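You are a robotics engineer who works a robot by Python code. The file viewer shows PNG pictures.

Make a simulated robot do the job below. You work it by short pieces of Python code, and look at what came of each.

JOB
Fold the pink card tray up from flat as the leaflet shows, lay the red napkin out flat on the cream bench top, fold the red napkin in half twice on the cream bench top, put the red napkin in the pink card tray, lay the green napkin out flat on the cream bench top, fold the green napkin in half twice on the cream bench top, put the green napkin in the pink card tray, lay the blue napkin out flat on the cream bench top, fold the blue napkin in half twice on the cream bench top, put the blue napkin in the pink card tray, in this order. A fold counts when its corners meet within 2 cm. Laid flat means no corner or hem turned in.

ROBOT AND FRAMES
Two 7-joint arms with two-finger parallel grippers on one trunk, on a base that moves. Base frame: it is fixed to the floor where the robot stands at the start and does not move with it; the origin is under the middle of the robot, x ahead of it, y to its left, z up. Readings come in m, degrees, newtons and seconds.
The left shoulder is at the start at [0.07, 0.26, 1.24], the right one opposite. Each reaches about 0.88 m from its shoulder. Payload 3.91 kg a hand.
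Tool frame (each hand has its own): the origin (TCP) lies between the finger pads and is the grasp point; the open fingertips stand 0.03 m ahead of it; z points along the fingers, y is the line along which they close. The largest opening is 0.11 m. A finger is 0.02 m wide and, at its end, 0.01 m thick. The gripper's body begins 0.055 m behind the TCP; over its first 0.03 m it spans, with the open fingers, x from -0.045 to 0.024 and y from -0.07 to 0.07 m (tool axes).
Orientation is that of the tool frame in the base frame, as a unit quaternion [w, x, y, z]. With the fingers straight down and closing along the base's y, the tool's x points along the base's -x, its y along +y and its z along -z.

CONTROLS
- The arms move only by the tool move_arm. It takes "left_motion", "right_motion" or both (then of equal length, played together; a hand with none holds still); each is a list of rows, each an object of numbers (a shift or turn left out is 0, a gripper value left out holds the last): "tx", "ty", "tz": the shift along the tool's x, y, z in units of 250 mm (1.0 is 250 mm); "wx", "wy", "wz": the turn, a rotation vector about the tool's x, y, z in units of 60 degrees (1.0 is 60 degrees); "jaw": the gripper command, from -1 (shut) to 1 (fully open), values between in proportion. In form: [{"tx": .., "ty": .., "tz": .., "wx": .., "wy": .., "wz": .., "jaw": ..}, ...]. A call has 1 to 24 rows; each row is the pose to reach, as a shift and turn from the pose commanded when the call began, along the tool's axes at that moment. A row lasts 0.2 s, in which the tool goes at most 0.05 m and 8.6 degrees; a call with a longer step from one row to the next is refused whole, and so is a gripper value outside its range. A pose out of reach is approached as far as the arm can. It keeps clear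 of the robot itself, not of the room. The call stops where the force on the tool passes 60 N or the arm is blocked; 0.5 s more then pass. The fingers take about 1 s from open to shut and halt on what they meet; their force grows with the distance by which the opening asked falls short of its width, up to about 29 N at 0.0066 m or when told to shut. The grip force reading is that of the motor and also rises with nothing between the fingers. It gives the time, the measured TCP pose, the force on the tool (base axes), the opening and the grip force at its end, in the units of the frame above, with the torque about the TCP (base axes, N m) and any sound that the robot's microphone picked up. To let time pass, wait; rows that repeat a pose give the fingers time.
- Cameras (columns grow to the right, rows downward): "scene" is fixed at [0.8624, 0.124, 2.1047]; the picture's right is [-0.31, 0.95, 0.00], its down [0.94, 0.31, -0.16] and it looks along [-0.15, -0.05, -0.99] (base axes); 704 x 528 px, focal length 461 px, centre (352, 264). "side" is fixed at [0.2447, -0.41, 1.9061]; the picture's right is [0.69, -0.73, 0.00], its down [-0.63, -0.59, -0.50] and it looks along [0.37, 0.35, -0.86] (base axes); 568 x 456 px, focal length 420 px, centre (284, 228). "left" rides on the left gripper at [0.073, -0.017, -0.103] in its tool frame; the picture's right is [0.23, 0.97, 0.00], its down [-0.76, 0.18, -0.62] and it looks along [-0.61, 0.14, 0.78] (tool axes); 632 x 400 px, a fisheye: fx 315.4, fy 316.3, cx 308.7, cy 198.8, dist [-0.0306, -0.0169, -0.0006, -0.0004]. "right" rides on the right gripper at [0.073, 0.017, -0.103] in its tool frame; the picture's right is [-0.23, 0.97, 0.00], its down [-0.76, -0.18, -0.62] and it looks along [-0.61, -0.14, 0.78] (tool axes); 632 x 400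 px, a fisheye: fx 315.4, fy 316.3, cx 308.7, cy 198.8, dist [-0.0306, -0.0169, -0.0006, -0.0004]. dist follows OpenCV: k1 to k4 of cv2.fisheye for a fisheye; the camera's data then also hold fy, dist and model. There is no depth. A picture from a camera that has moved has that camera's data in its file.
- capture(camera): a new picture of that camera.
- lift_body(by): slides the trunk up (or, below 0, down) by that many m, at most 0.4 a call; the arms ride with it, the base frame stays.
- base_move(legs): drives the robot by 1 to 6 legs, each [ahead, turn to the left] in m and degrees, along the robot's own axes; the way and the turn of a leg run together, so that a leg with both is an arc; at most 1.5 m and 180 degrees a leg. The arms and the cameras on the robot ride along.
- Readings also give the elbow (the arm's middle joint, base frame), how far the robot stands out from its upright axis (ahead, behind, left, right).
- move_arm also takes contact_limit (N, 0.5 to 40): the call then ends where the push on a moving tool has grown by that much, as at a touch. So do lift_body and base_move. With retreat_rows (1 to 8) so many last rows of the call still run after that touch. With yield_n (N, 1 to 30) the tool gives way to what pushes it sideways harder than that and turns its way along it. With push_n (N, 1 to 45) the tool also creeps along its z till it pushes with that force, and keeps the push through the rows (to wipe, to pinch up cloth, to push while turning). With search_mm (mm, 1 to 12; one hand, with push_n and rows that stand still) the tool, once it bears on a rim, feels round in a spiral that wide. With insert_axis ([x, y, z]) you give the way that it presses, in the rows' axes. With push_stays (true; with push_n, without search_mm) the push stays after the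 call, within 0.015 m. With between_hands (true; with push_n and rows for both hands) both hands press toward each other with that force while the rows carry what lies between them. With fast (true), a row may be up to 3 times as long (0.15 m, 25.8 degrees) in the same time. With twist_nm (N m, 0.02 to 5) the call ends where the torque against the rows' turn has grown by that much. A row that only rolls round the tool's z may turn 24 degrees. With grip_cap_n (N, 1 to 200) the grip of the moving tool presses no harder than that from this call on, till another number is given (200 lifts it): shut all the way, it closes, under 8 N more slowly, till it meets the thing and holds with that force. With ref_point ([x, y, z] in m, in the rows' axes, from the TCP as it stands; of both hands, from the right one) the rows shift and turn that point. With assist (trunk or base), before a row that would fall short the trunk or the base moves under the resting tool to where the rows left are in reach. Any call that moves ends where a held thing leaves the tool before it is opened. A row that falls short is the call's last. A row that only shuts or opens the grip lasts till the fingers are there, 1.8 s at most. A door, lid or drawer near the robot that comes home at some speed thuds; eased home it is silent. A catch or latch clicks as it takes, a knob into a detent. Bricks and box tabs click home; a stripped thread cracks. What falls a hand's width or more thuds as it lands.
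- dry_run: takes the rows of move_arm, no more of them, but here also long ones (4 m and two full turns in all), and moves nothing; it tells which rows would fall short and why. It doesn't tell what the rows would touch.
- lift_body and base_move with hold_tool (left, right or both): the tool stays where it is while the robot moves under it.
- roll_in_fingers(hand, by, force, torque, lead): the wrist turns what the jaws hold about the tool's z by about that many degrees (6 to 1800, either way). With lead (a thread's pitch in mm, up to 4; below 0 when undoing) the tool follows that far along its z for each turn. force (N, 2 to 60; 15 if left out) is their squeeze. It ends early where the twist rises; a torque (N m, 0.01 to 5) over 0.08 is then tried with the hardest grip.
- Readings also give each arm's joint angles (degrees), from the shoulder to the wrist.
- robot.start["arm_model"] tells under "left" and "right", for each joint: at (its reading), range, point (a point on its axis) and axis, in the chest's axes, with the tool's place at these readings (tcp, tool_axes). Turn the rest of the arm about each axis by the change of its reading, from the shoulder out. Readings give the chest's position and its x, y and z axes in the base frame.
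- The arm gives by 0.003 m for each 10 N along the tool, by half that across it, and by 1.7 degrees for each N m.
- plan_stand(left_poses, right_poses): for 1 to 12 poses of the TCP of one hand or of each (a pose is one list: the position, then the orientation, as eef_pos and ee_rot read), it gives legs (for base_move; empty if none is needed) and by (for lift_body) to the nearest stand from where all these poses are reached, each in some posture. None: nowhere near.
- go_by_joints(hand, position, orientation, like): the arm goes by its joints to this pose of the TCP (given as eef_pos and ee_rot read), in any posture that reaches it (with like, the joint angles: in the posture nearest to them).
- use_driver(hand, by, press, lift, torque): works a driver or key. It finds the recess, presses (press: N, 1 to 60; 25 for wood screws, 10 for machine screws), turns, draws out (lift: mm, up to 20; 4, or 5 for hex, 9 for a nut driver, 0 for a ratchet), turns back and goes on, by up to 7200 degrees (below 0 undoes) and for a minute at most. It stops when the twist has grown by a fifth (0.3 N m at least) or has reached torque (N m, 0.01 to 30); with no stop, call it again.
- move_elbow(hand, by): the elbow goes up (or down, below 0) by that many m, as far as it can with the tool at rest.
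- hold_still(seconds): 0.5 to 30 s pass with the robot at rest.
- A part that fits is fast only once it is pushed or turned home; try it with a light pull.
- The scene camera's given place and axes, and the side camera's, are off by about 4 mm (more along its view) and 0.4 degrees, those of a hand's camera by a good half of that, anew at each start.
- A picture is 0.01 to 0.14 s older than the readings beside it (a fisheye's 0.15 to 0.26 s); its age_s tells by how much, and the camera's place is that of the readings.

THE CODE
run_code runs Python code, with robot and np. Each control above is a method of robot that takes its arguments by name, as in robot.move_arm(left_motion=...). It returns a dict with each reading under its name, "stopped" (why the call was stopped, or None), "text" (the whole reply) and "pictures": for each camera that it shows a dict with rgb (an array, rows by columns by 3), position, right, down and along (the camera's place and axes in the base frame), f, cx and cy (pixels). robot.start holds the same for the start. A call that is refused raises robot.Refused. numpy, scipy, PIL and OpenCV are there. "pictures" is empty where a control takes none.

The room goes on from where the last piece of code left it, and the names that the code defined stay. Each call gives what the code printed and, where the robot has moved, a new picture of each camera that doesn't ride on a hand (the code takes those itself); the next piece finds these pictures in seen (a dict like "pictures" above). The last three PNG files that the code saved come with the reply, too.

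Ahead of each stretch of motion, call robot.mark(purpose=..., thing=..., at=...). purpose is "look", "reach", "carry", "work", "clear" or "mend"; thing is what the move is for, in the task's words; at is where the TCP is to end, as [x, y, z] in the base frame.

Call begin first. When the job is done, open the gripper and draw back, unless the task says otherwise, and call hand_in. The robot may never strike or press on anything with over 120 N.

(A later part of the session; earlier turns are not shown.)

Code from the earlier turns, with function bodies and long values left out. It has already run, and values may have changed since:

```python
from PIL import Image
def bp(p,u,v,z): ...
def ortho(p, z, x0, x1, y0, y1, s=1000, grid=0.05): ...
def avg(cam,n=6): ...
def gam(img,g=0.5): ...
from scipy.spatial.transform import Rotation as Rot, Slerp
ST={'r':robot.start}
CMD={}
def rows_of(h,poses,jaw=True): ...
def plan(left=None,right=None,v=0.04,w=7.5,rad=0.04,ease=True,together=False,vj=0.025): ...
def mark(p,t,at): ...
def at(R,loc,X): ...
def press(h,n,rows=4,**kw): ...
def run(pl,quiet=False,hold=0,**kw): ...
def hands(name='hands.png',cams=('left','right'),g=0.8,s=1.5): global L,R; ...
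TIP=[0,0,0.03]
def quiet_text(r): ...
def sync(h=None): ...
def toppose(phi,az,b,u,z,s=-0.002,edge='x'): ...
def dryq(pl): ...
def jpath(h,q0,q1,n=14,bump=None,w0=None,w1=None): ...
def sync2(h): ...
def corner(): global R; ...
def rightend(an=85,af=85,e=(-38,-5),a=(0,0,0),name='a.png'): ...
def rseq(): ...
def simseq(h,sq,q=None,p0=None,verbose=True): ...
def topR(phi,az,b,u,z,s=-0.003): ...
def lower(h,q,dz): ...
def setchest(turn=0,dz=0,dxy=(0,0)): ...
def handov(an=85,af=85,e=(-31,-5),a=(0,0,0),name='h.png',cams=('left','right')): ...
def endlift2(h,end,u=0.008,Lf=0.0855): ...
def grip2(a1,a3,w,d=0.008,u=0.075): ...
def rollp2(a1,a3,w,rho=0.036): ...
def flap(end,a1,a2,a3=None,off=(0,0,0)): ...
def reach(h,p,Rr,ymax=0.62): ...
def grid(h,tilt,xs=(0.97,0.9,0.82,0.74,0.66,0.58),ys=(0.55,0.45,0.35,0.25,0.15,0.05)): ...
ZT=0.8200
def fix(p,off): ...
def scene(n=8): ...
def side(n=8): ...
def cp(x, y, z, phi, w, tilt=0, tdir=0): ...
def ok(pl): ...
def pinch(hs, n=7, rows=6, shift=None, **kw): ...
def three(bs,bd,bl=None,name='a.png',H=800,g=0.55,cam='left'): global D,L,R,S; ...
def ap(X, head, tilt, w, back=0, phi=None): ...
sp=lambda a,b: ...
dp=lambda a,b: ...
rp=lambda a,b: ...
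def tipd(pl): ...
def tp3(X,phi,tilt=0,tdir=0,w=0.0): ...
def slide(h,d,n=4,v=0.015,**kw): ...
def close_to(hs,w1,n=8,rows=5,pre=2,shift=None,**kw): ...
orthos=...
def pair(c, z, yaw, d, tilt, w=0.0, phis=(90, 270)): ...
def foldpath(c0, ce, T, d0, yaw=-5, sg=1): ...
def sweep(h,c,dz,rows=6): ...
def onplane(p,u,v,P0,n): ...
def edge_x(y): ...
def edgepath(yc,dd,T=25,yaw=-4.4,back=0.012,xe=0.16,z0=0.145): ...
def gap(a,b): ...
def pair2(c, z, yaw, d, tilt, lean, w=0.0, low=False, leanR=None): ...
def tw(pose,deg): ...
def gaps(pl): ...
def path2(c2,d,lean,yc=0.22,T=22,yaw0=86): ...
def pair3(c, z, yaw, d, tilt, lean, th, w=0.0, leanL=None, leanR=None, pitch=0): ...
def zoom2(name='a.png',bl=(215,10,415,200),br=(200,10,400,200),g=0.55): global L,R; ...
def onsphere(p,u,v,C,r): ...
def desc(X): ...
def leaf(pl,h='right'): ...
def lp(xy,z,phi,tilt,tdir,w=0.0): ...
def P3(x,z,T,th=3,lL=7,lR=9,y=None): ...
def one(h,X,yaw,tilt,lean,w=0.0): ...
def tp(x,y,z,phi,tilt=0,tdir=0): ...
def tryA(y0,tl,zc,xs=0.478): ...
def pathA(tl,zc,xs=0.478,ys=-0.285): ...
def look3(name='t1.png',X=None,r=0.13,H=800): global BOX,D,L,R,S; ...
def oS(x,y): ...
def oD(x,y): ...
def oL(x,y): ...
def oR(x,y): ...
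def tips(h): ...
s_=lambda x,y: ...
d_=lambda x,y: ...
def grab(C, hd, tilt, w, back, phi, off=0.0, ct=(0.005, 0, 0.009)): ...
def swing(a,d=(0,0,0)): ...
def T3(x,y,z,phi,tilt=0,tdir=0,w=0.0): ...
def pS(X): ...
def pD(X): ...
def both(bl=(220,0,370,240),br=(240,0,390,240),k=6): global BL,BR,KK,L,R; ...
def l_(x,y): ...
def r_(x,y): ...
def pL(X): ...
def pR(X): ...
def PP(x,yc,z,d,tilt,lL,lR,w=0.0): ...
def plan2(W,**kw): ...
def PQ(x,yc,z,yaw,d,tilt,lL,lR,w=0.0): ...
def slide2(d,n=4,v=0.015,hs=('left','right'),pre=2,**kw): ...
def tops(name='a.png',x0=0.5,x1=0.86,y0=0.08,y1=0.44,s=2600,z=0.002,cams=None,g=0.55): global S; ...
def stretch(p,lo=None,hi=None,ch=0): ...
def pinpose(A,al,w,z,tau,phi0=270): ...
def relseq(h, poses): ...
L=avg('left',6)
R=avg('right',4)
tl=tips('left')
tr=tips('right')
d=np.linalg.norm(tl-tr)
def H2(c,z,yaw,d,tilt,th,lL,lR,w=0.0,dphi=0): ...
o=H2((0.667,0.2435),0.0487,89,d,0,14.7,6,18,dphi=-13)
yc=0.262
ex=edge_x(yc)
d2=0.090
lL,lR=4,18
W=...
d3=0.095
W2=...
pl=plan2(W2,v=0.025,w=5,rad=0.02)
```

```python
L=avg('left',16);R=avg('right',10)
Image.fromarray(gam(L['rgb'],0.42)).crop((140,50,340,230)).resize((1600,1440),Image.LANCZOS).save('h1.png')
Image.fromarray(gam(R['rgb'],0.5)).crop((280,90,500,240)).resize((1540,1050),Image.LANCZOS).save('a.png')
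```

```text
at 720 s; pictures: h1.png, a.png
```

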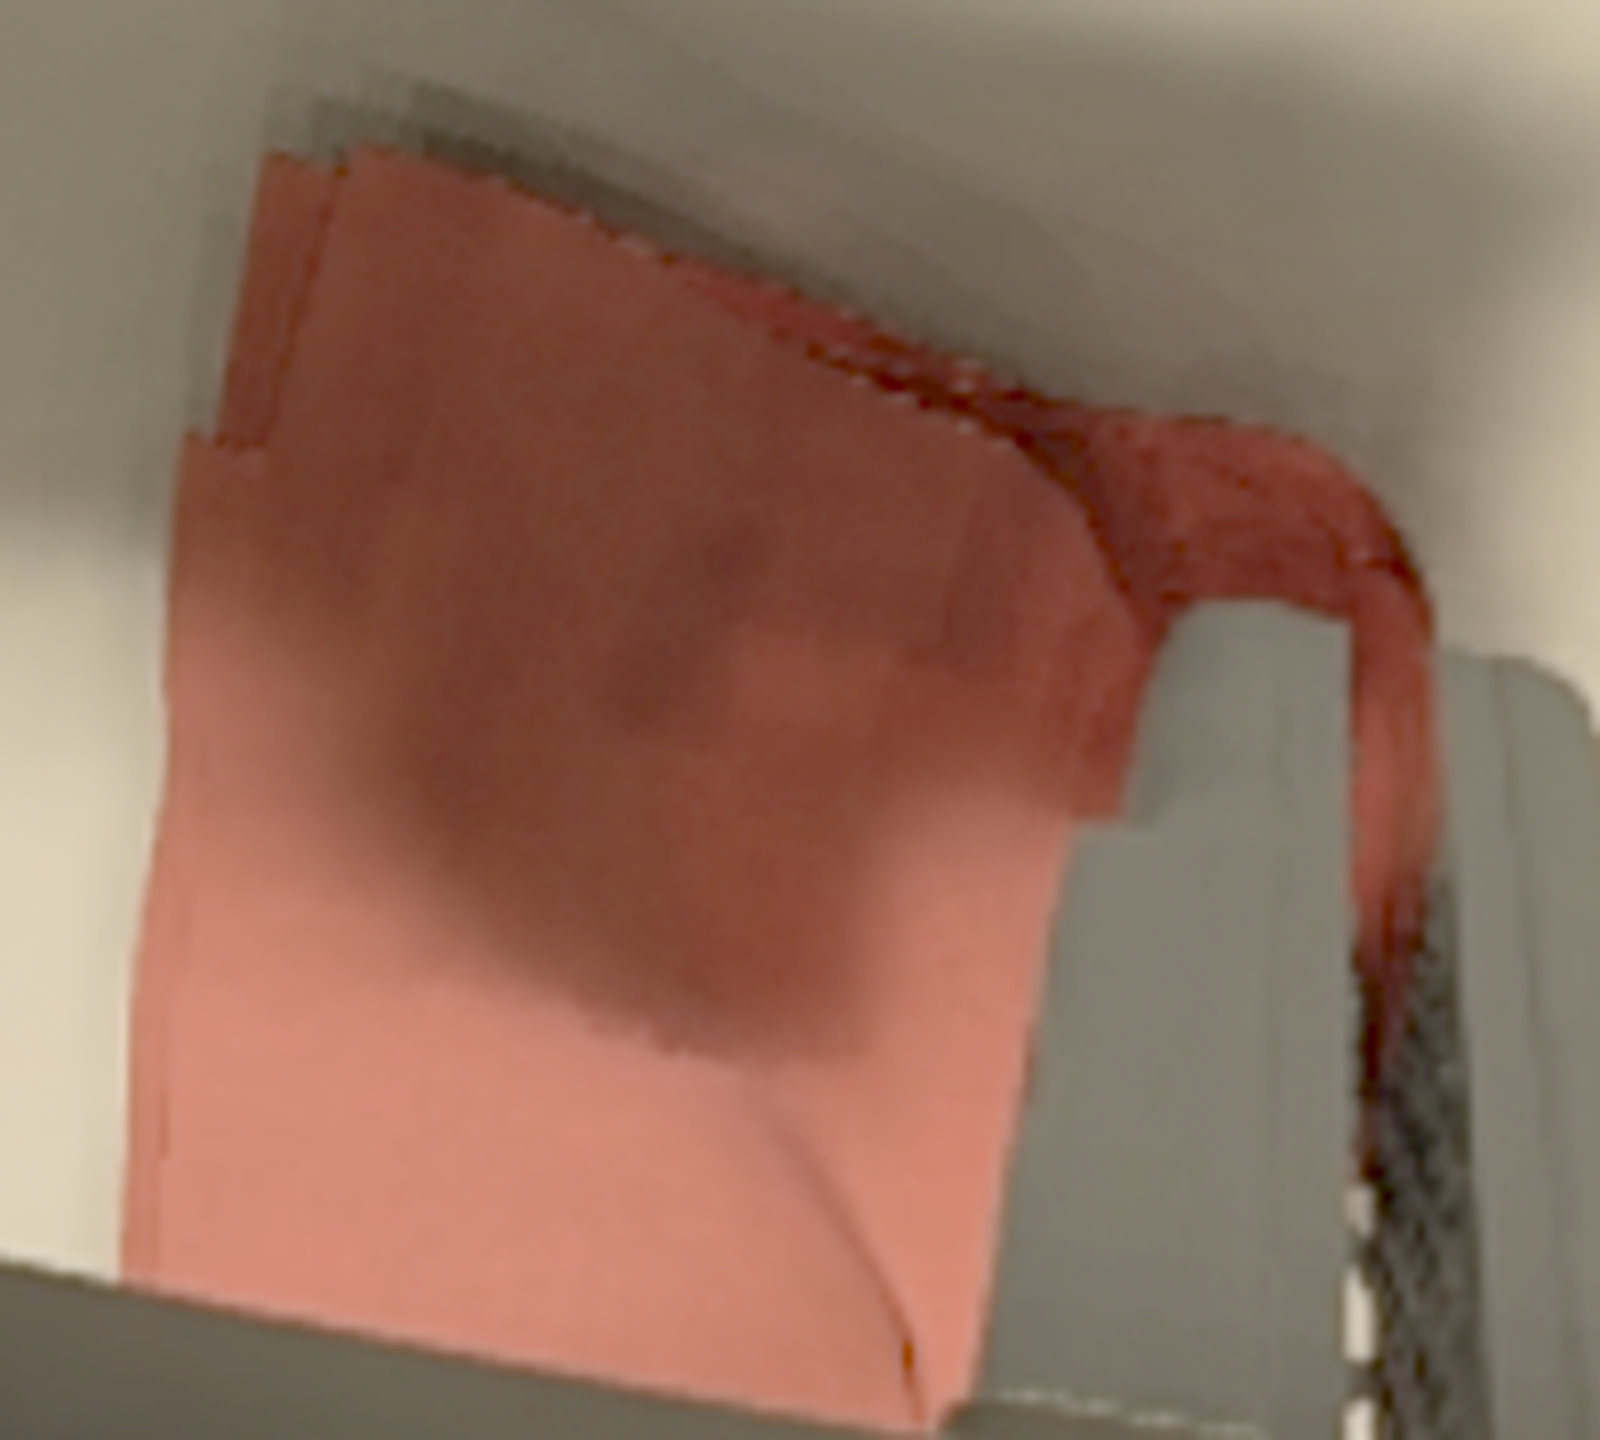

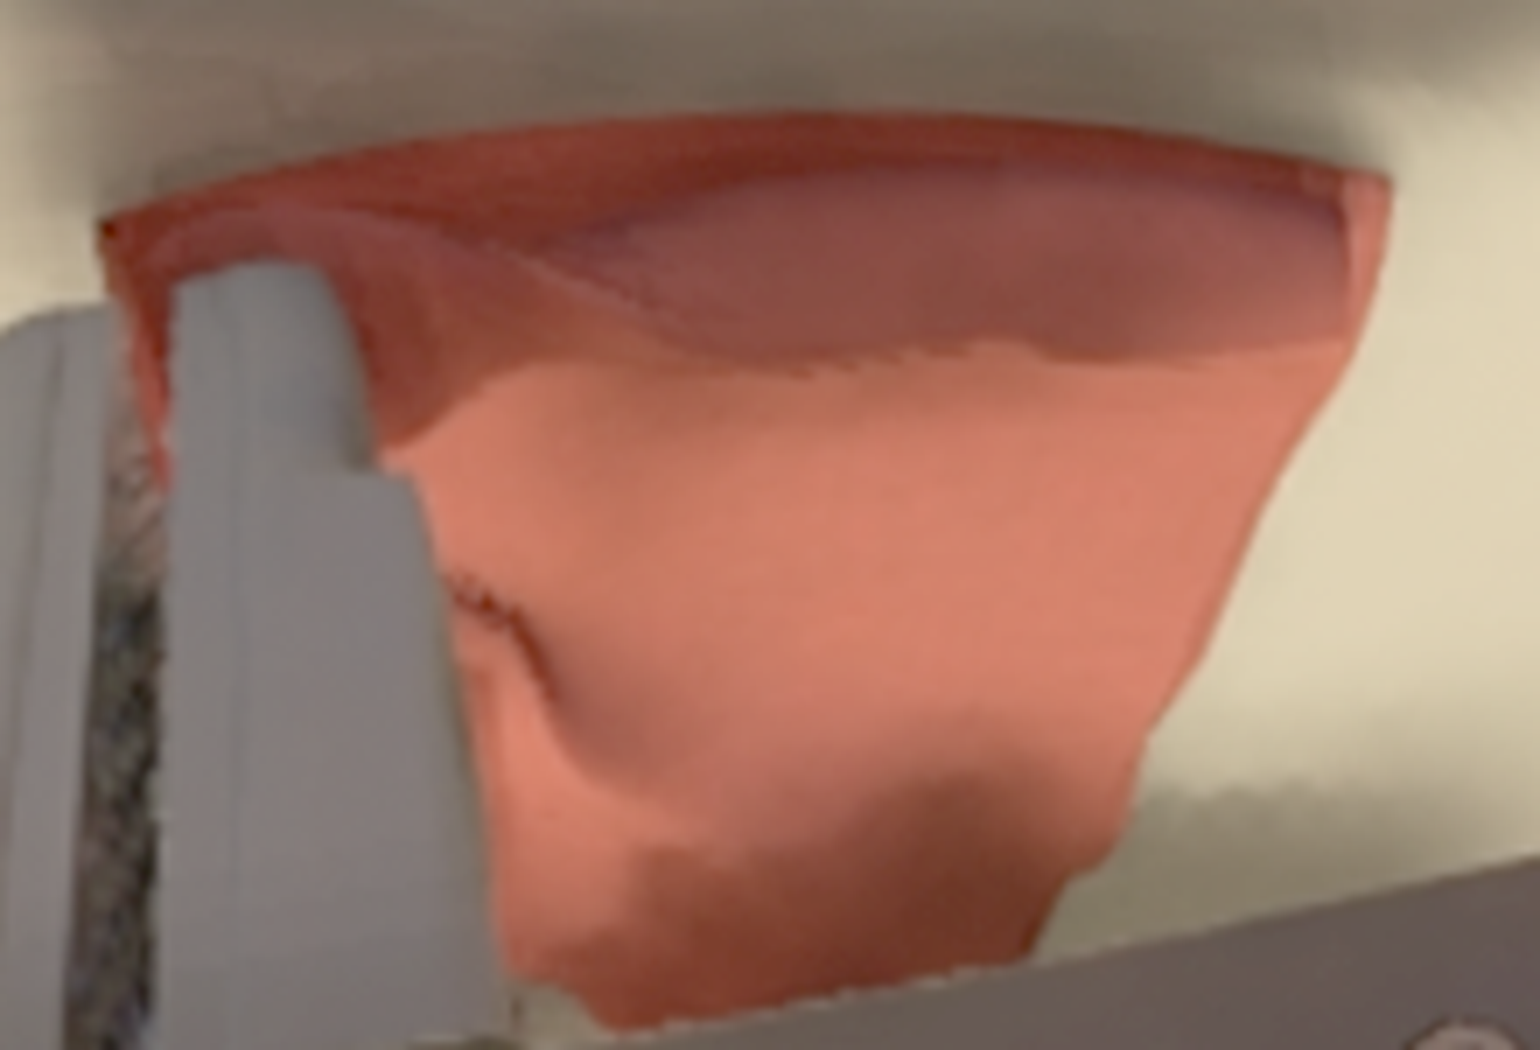

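```python
c=np.array([ex+0.165,yc-0.013])
W=[H2(c+[0.006,0],0.015,-4.4,d3,6,1,lL,lR,0.026),H2(c+[0.04,-0.003],0.018,-4.4,d3,6,1,lL,lR,0.03),H2(c+[0.04,-0.003],0.06,-4.4,0.13,4,0,3,12,0.04),(cp(0.69,0.39,0.12,90,0.05),cp(0.67,0.19,0.09,266,0.056))]
pl=plan2(W,v=0.025,w=5,rad=0.015,vj=0.012);print(gaps(pl))
if ok(pl):
    mark('clear','red napkin',W[-1][0][0]);run(pl)
hands('h1.png',s=2);orthos('a.png',0.54,0.74,0.16,0.36,3200)
```

```text
0.04
t 722.7 stopped None {}
left [0.6905 0.3894 0.9704] z [-0.004 -0.001 -1.   ] phi 89.9 F [-0.1, 0.1, 0.1] w 0.0498 g 0.1 
    q [88.1, 23.2, -117.7, 105.9, -63.1, -8.9, 67.4] el [0.6104, 0.5788, 1.3478]
right [0.6695 0.1905 0.9408] z [ 0.004 -0.007 -1.   ] phi -94.1 F [0.1, -0.2, -0.9] w 0.0588 g 0.0 
    q [77.1, -0.9, -108.8, 98.0, -73.8, -15.4, 116.3] el [0.762, -0.011, 1.2785]
at 723 s; pictures: scene, side, h1.png, a.png
```

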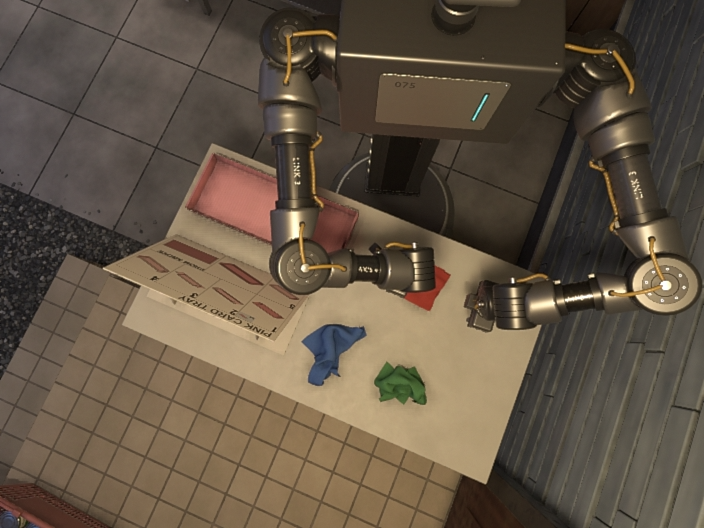

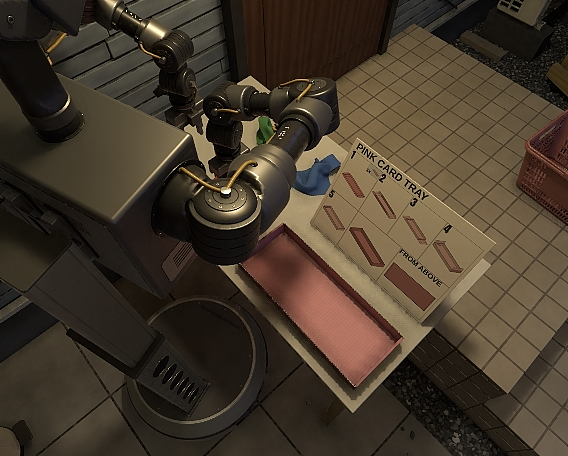

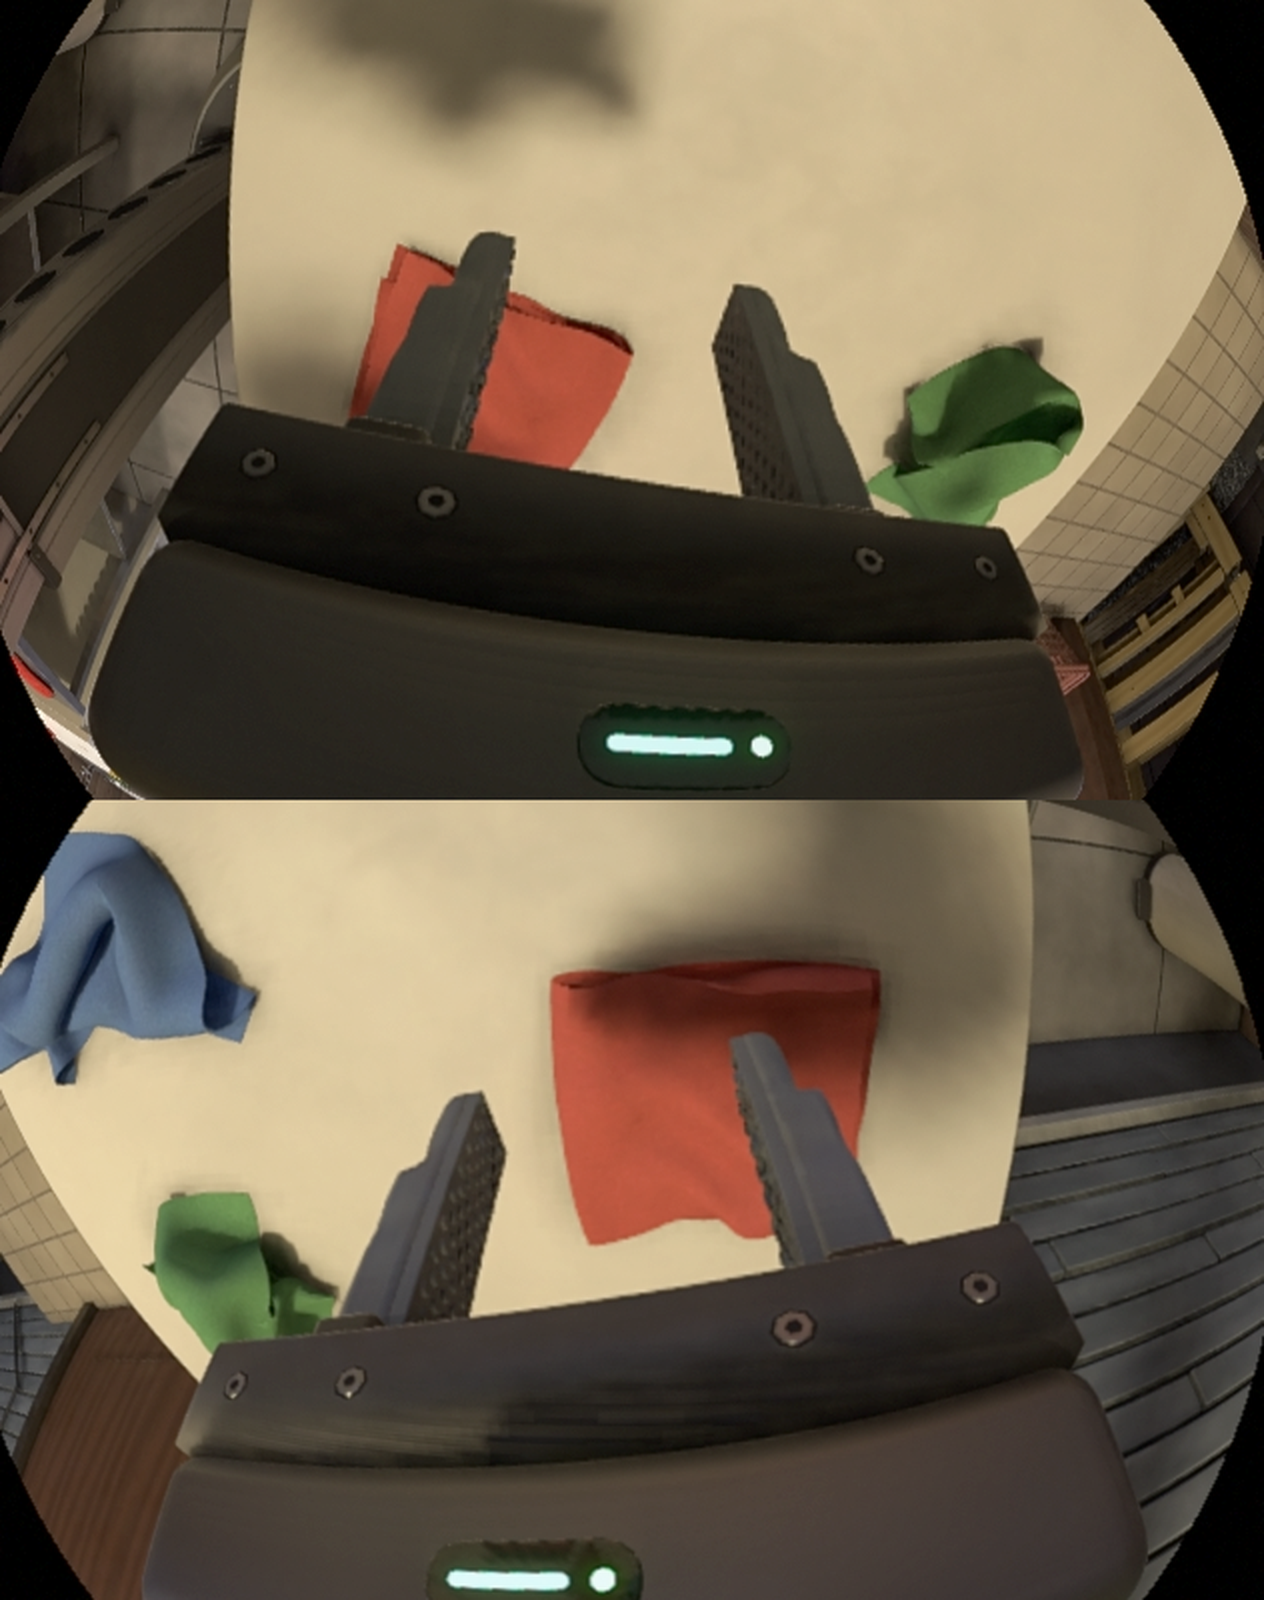

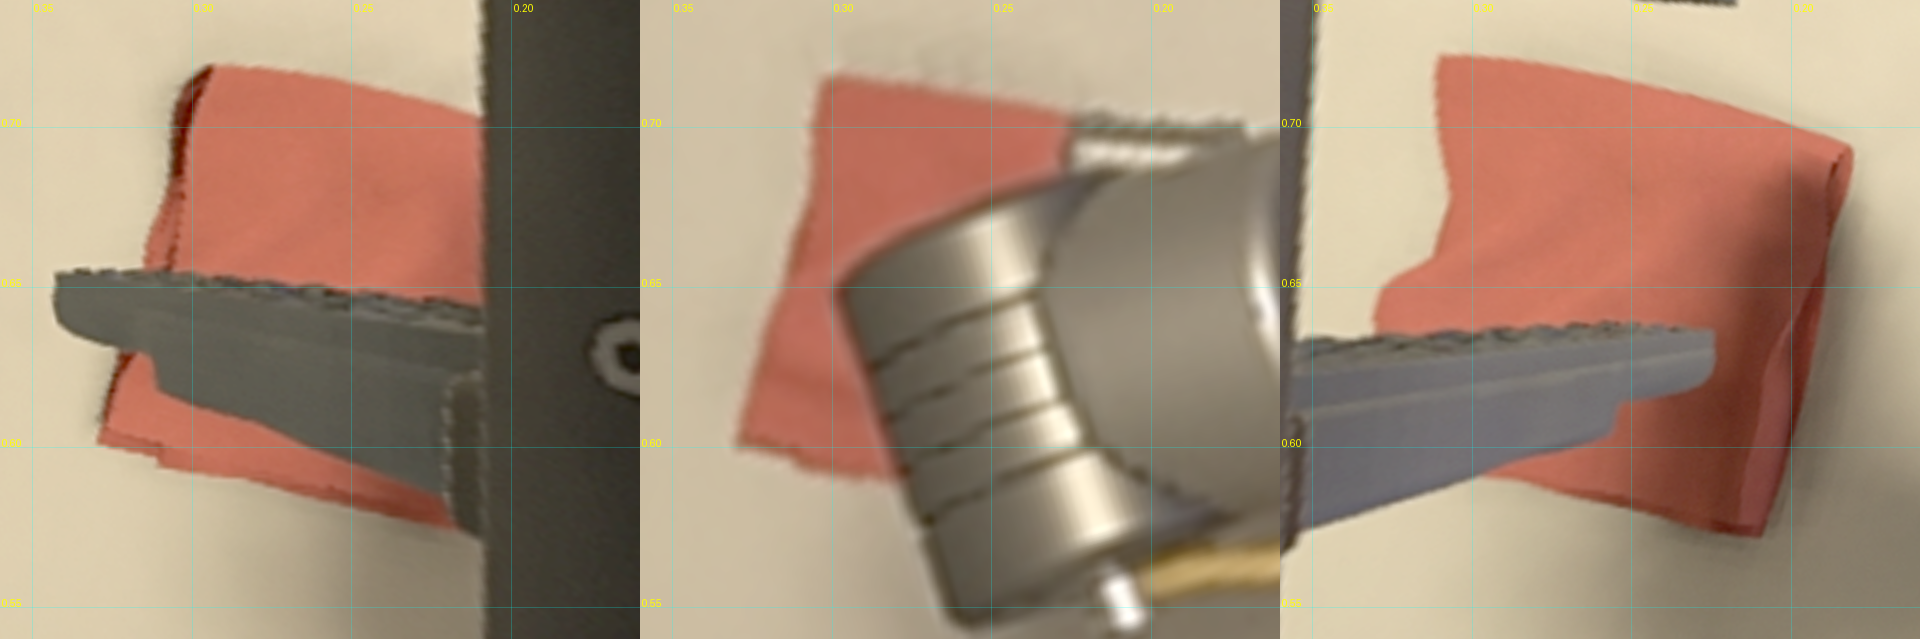

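```python
L=avg('left',16);R=avg('right',12)
def ortho2(p,z,x0,x1,y0,y1,s,g=0.5,grid=0.01):
    q=dict(p);q['rgb']=gam(p['rgb'],g);return ortho(q,ZT+z,x0,x1,y0,y1,s,grid)
i1=ortho2(L,0.003,0.56,0.63,0.24,0.34,9000);i2=ortho2(R,0.003,0.56,0.63,0.19,0.29,9000)
im=Image.new('RGB',(i1.width*2,i1.height));im.paste(i1,(0,0));im.paste(i2,(i1.width,0));im.save('a.png')
Image.fromarray(gam(R['rgb'],0.5)).crop((265,70,455,150)).resize((1900,800),Image.LANCZOS).save('h1.png')
Image.fromarray(gam(L['rgb'],0.5)).crop((165,110,325,220)).resize((1600,1100),Image.LANCZOS).save('t1.png')
```

```text
at 723 s; pictures: a.png, h1.png, t1.png
```

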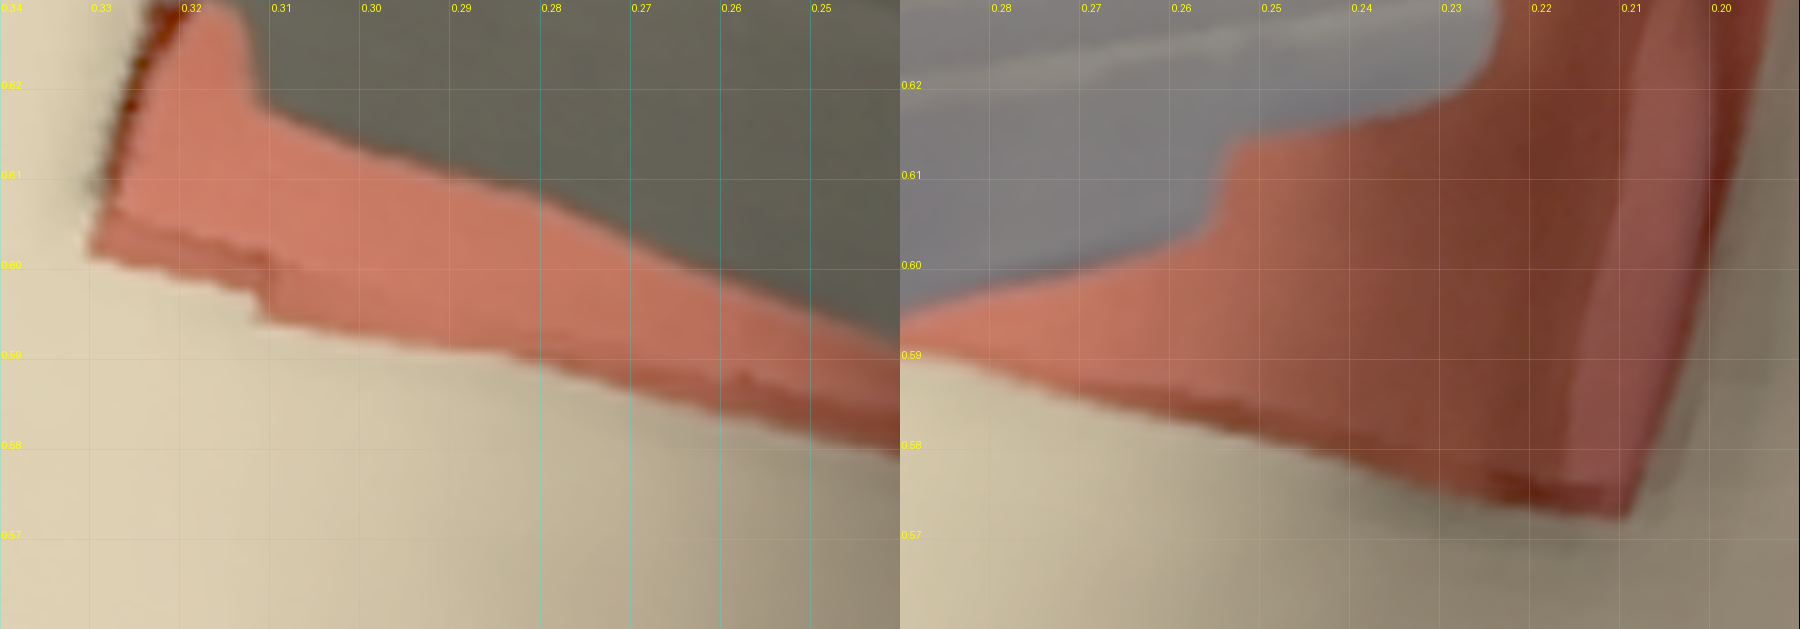

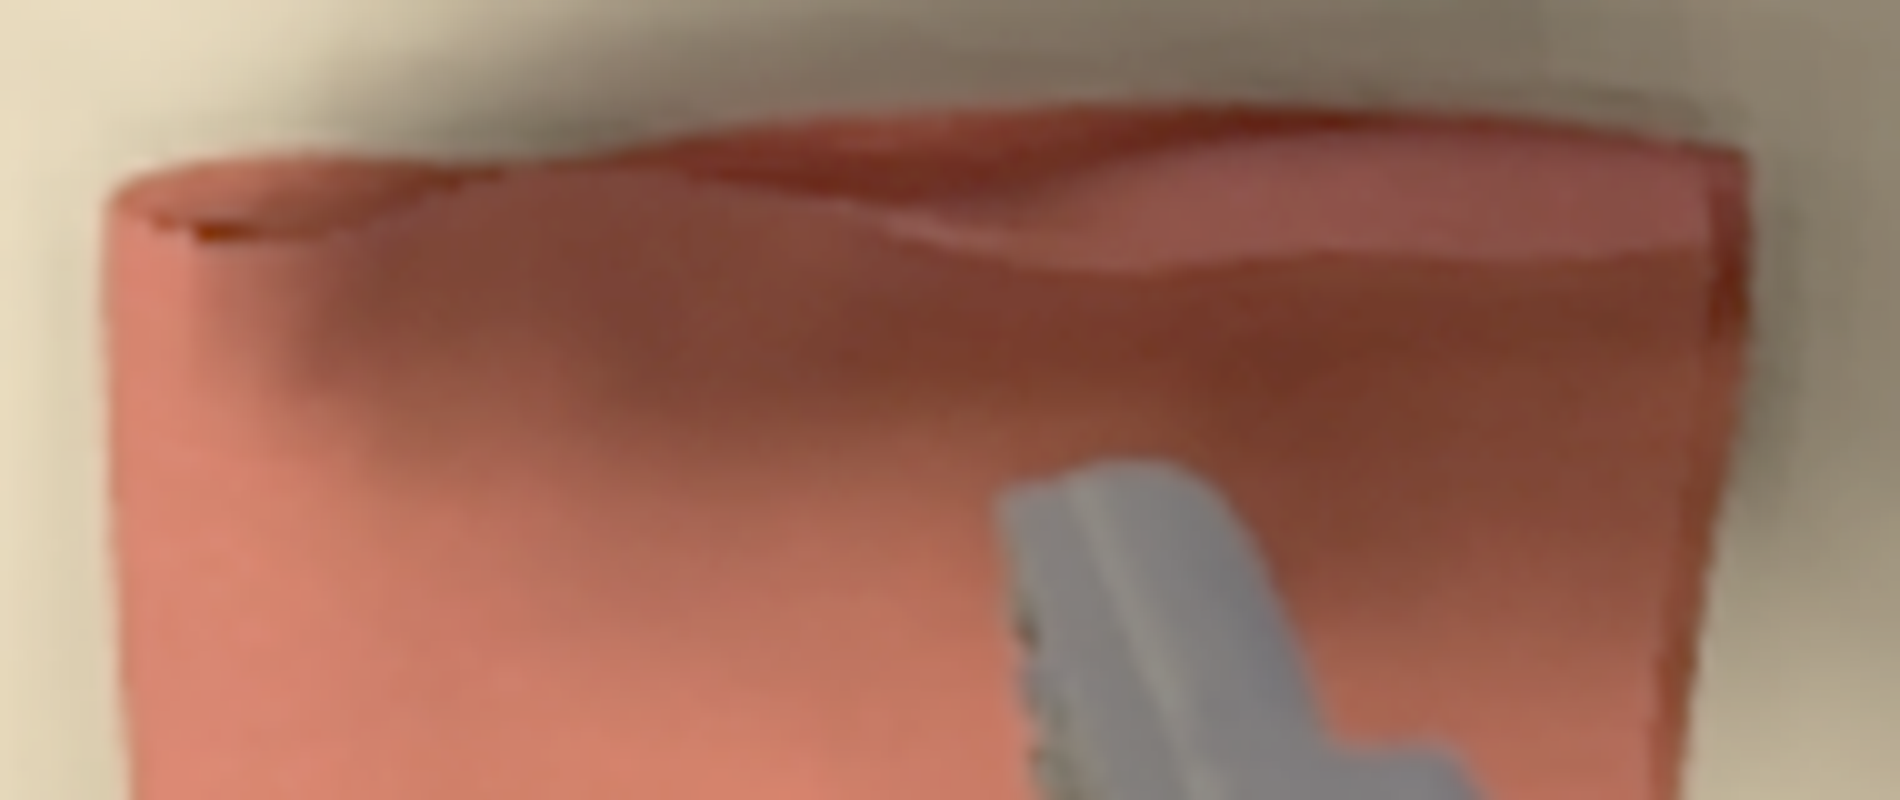

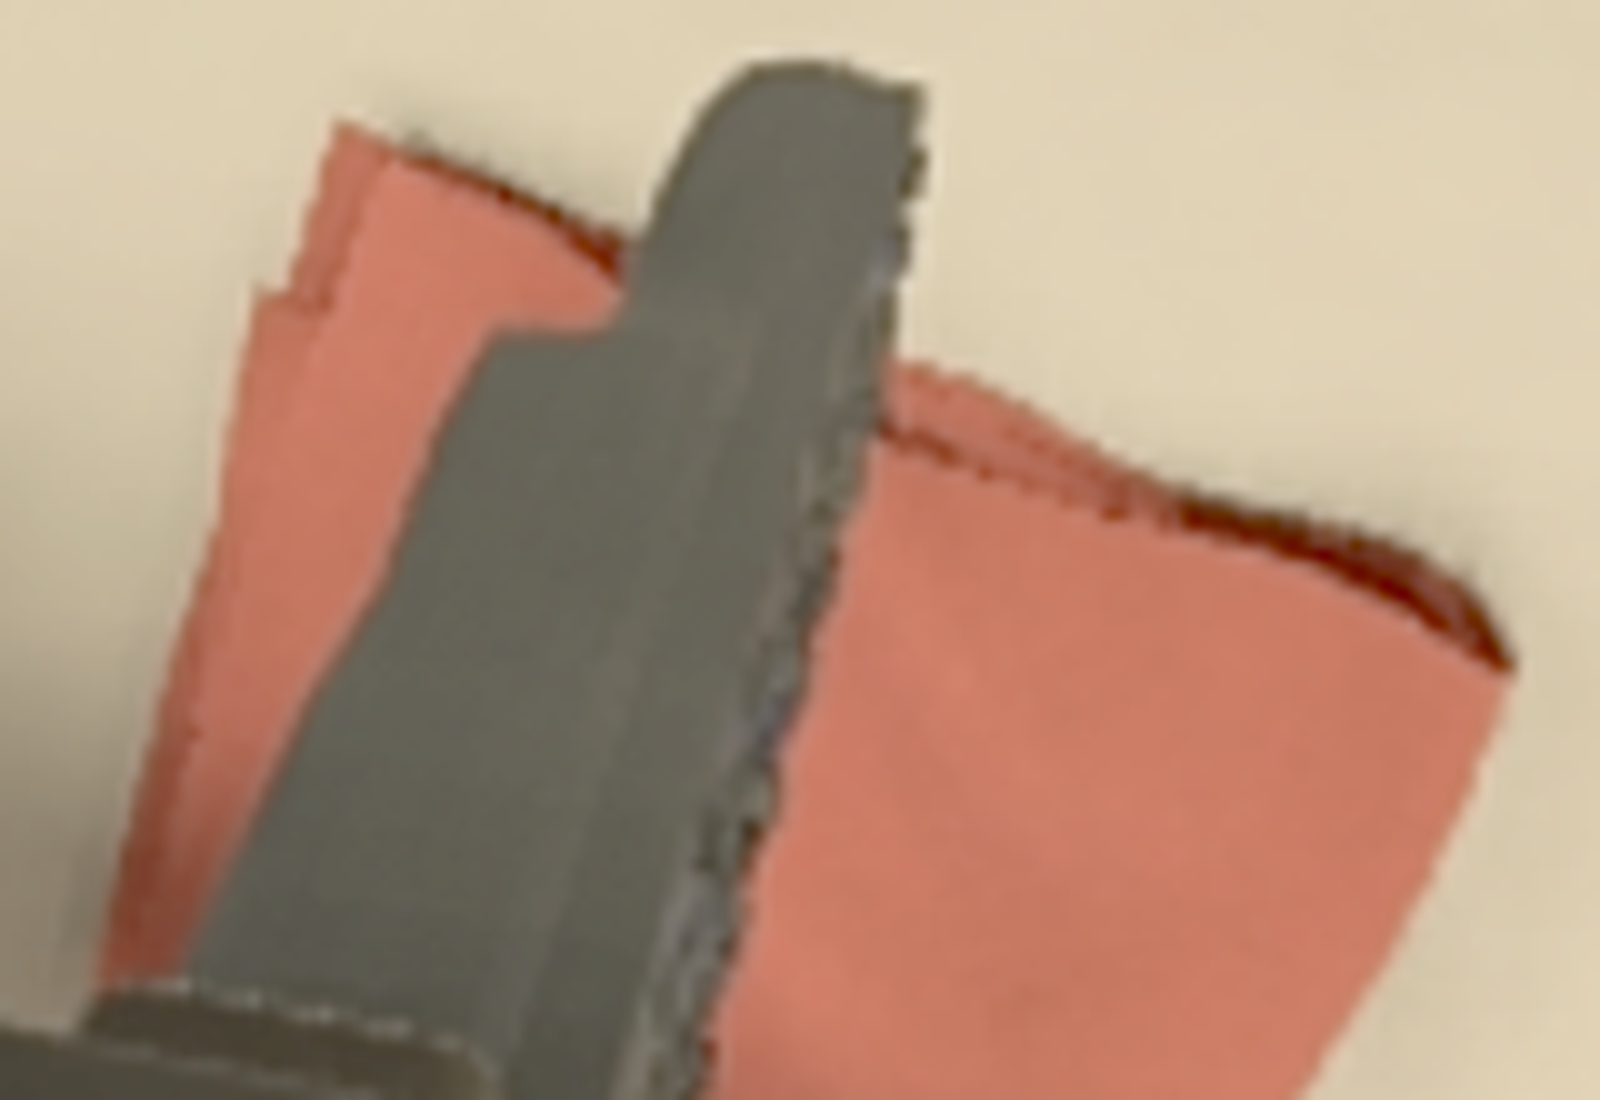

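```python
A=(0.5885,0.3065)
l1=pinpose(A,275.5,0.035,0.011,1.2,phi0=90-360)
r1=cp(0.70,0.13,0.10,262,0.056)
pl=plan(left=[cp(0.62,0.33,0.07,35,0.04),pinpose(A,275.5,0.035,0.03,1.2,phi0=-270),l1],right=[r1],v=0.035,w=8,rad=0.02);print(gaps(pl),leaf(pl))
if ok(pl) and gaps(pl)>=0.02:
    mark('mend','red napkin',l1[0]);run(pl)
    L=avg('left',10);Image.fromarray(gam(L['rgb'],0.5)).crop((160,50,480,260)).resize((1600,1050),Image.LANCZOS).save('h1.png');print(tips('left'),l1[0]+l1[1].apply(TIP))
    ortho2(L,0.003,0.56,0.66,0.19,0.35,8000).save('a.png')
```

```text
0.039 0.201
t 725.8 stopped None {}
left [0.5894 0.2833 0.8611] z [-0.007 -0.016 -1.   ] phi 5.2 F [-0.3, -0.9, 0.3] w 0.0347 g 0.0 
    q [73.7, 8.2, -126.5, 107.6, -55.7, -26.0, -2.0] el [0.632, 0.4862, 1.2501]
right [0.7    0.1297 0.9499] z [-0.    -0.006 -1.   ] phi -98.0 F [-0.6, 0.6, -0.3] w 0.0557 g 0.1 
    q [81.2, 8.5, -112.5, 105.3, -69.4, -14.4, 117.3] el [0.7814, -0.0716, 1.3042]
[0.5892 0.2828 0.8311] [0.5909 0.2816 0.8315]
at 726 s; pictures: scene, side, h1.png, a.png
```

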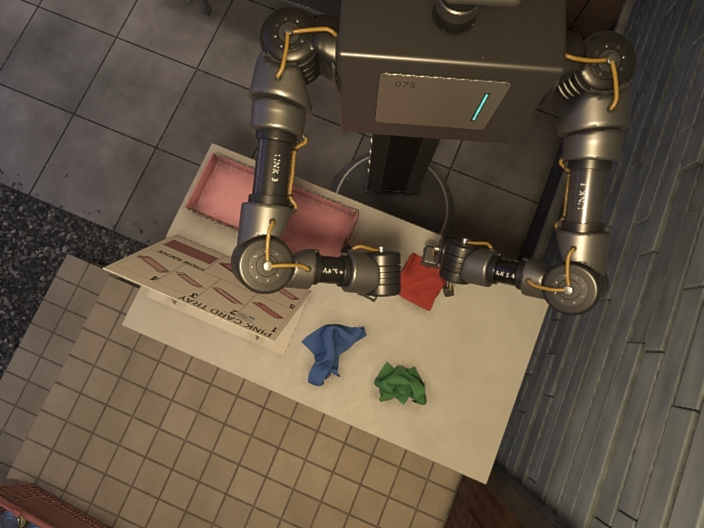

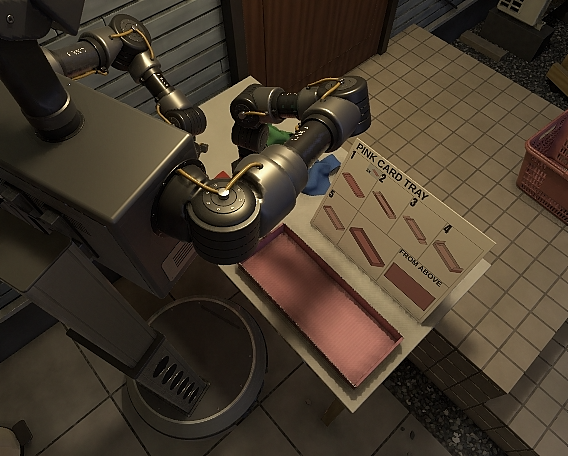

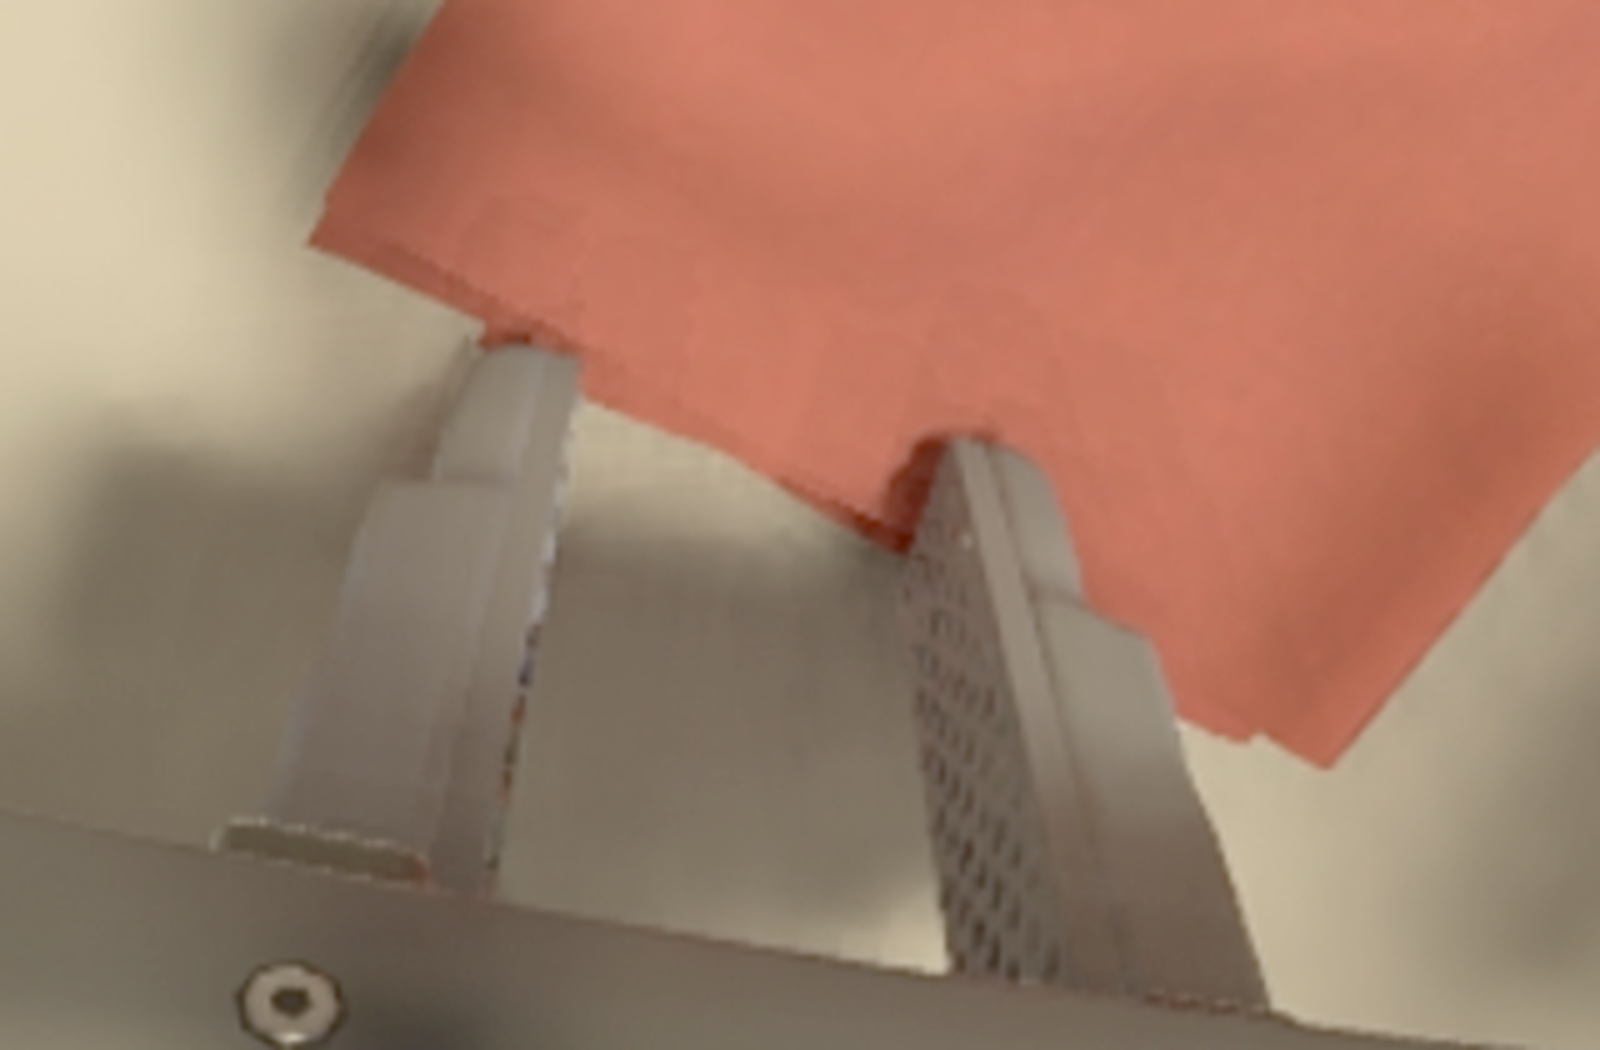

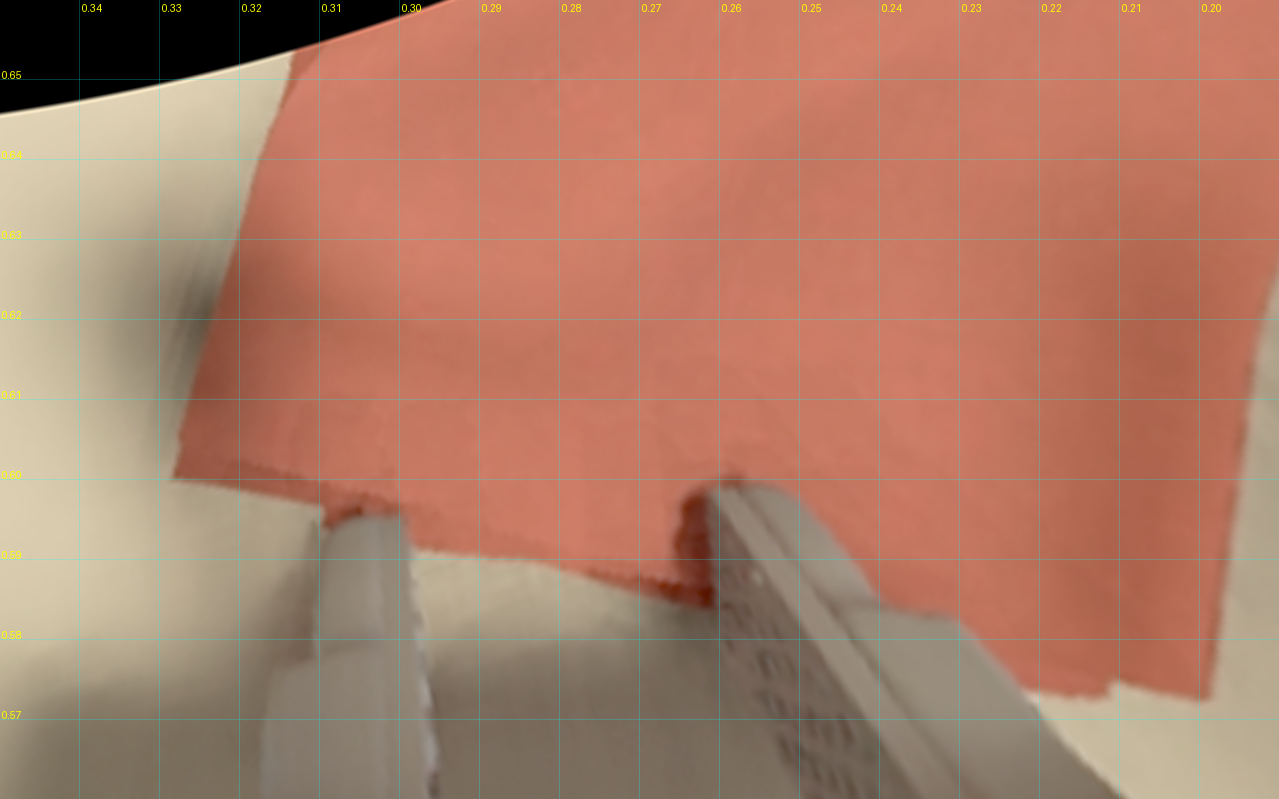

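```python
sync('left');p,Rr,w=CMD['left']
mark('mend','red napkin',p+[-0.002,0.002,-0.008])
run(plan(left=[(p+[-0.002,0.0015,-0.0065],Rr,0.035)],v=0.01),quiet=True);press('left',7,3)
print(tips('left'),ST['r']['left_contact_force'],ST['r']['left_wrist_torque'])
L=avg('left',10);ortho2(L,0.003,0.56,0.66,0.19,0.35,8000).save('a.png')
```

```text
>> stops so far: 2, the hardest at 84 N
[0.5893 0.2832 0.8216] [-0.1, 0.6, 7.9] [0.08, -0.06, -0.02]
at 728 s; pictures: scene, side, a.png
```

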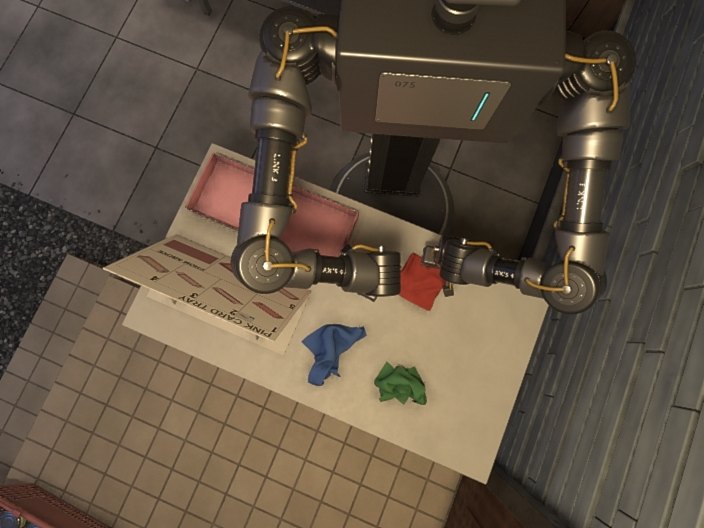

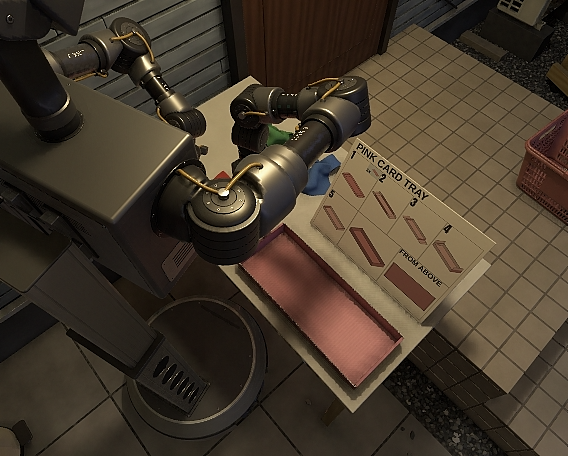

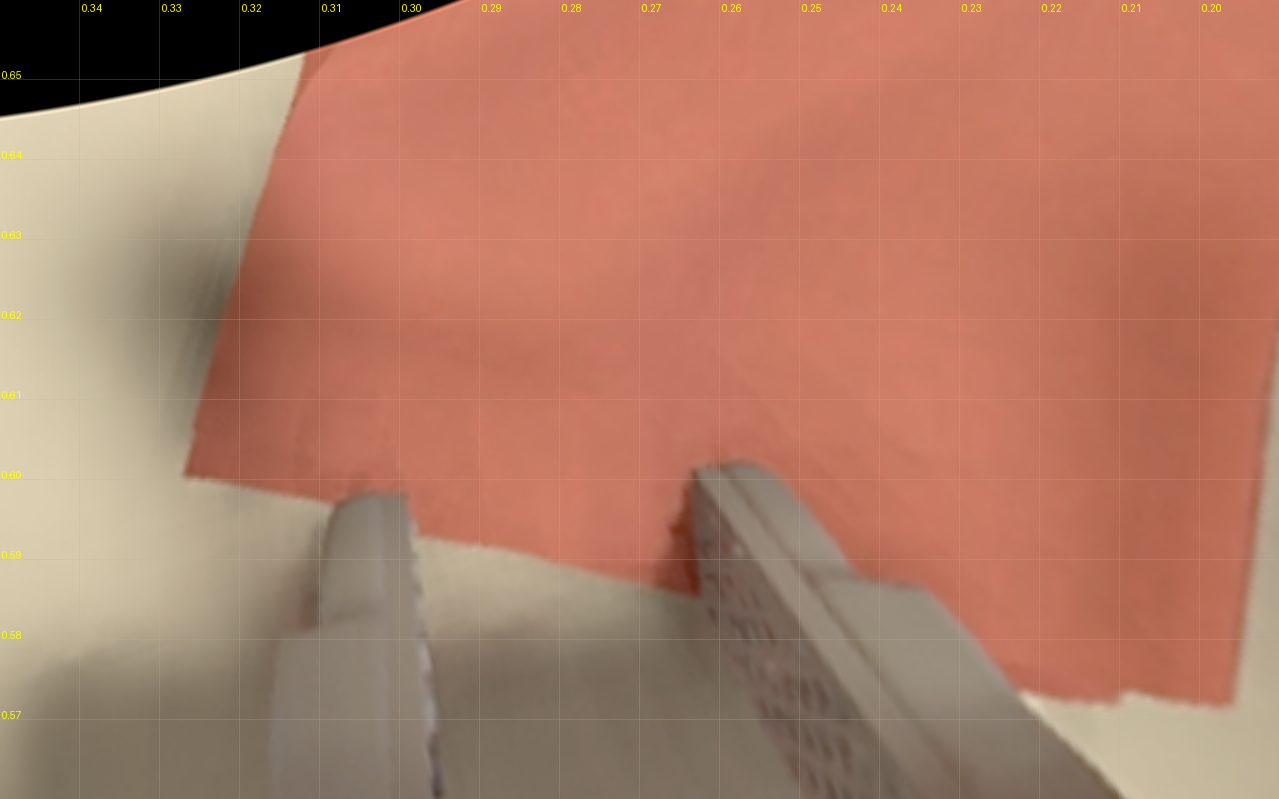

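```python
k=4
ps=[pinpose(A,275.5-5*i/k,0.035+0.019*i/k,0.002,1.2-0.5*i/k,phi0=-270) for i in range(k+1)]
seq=relseq('left',ps)
r=robot.move_arm(left_motion=rows_of('left',seq),push_n=7);ST['r']=r;CMD['left'][2]=0.054;sync2('left');print(quiet_text(r))
print(tips('left'),r['left_contact_force'],r['left_wrist_torque'],r['left_width'])
L=avg('left',10);ortho2(L,0.003,0.56,0.66,0.17,0.35,8000).save('a.png')
R=avg('right',8);Image.fromarray(gam(R['rgb'],0.5)).crop((220,90,480,250)).resize((1560,960),Image.LANCZOS).save('h1.png')
```

```text
[]
[0.5862 0.2746 0.8221] [1.2, 1.8, 7.0] [-0.13, -0.06, 0.04] 0.0537
at 729 s; pictures: scene, side, a.png, h1.png
```

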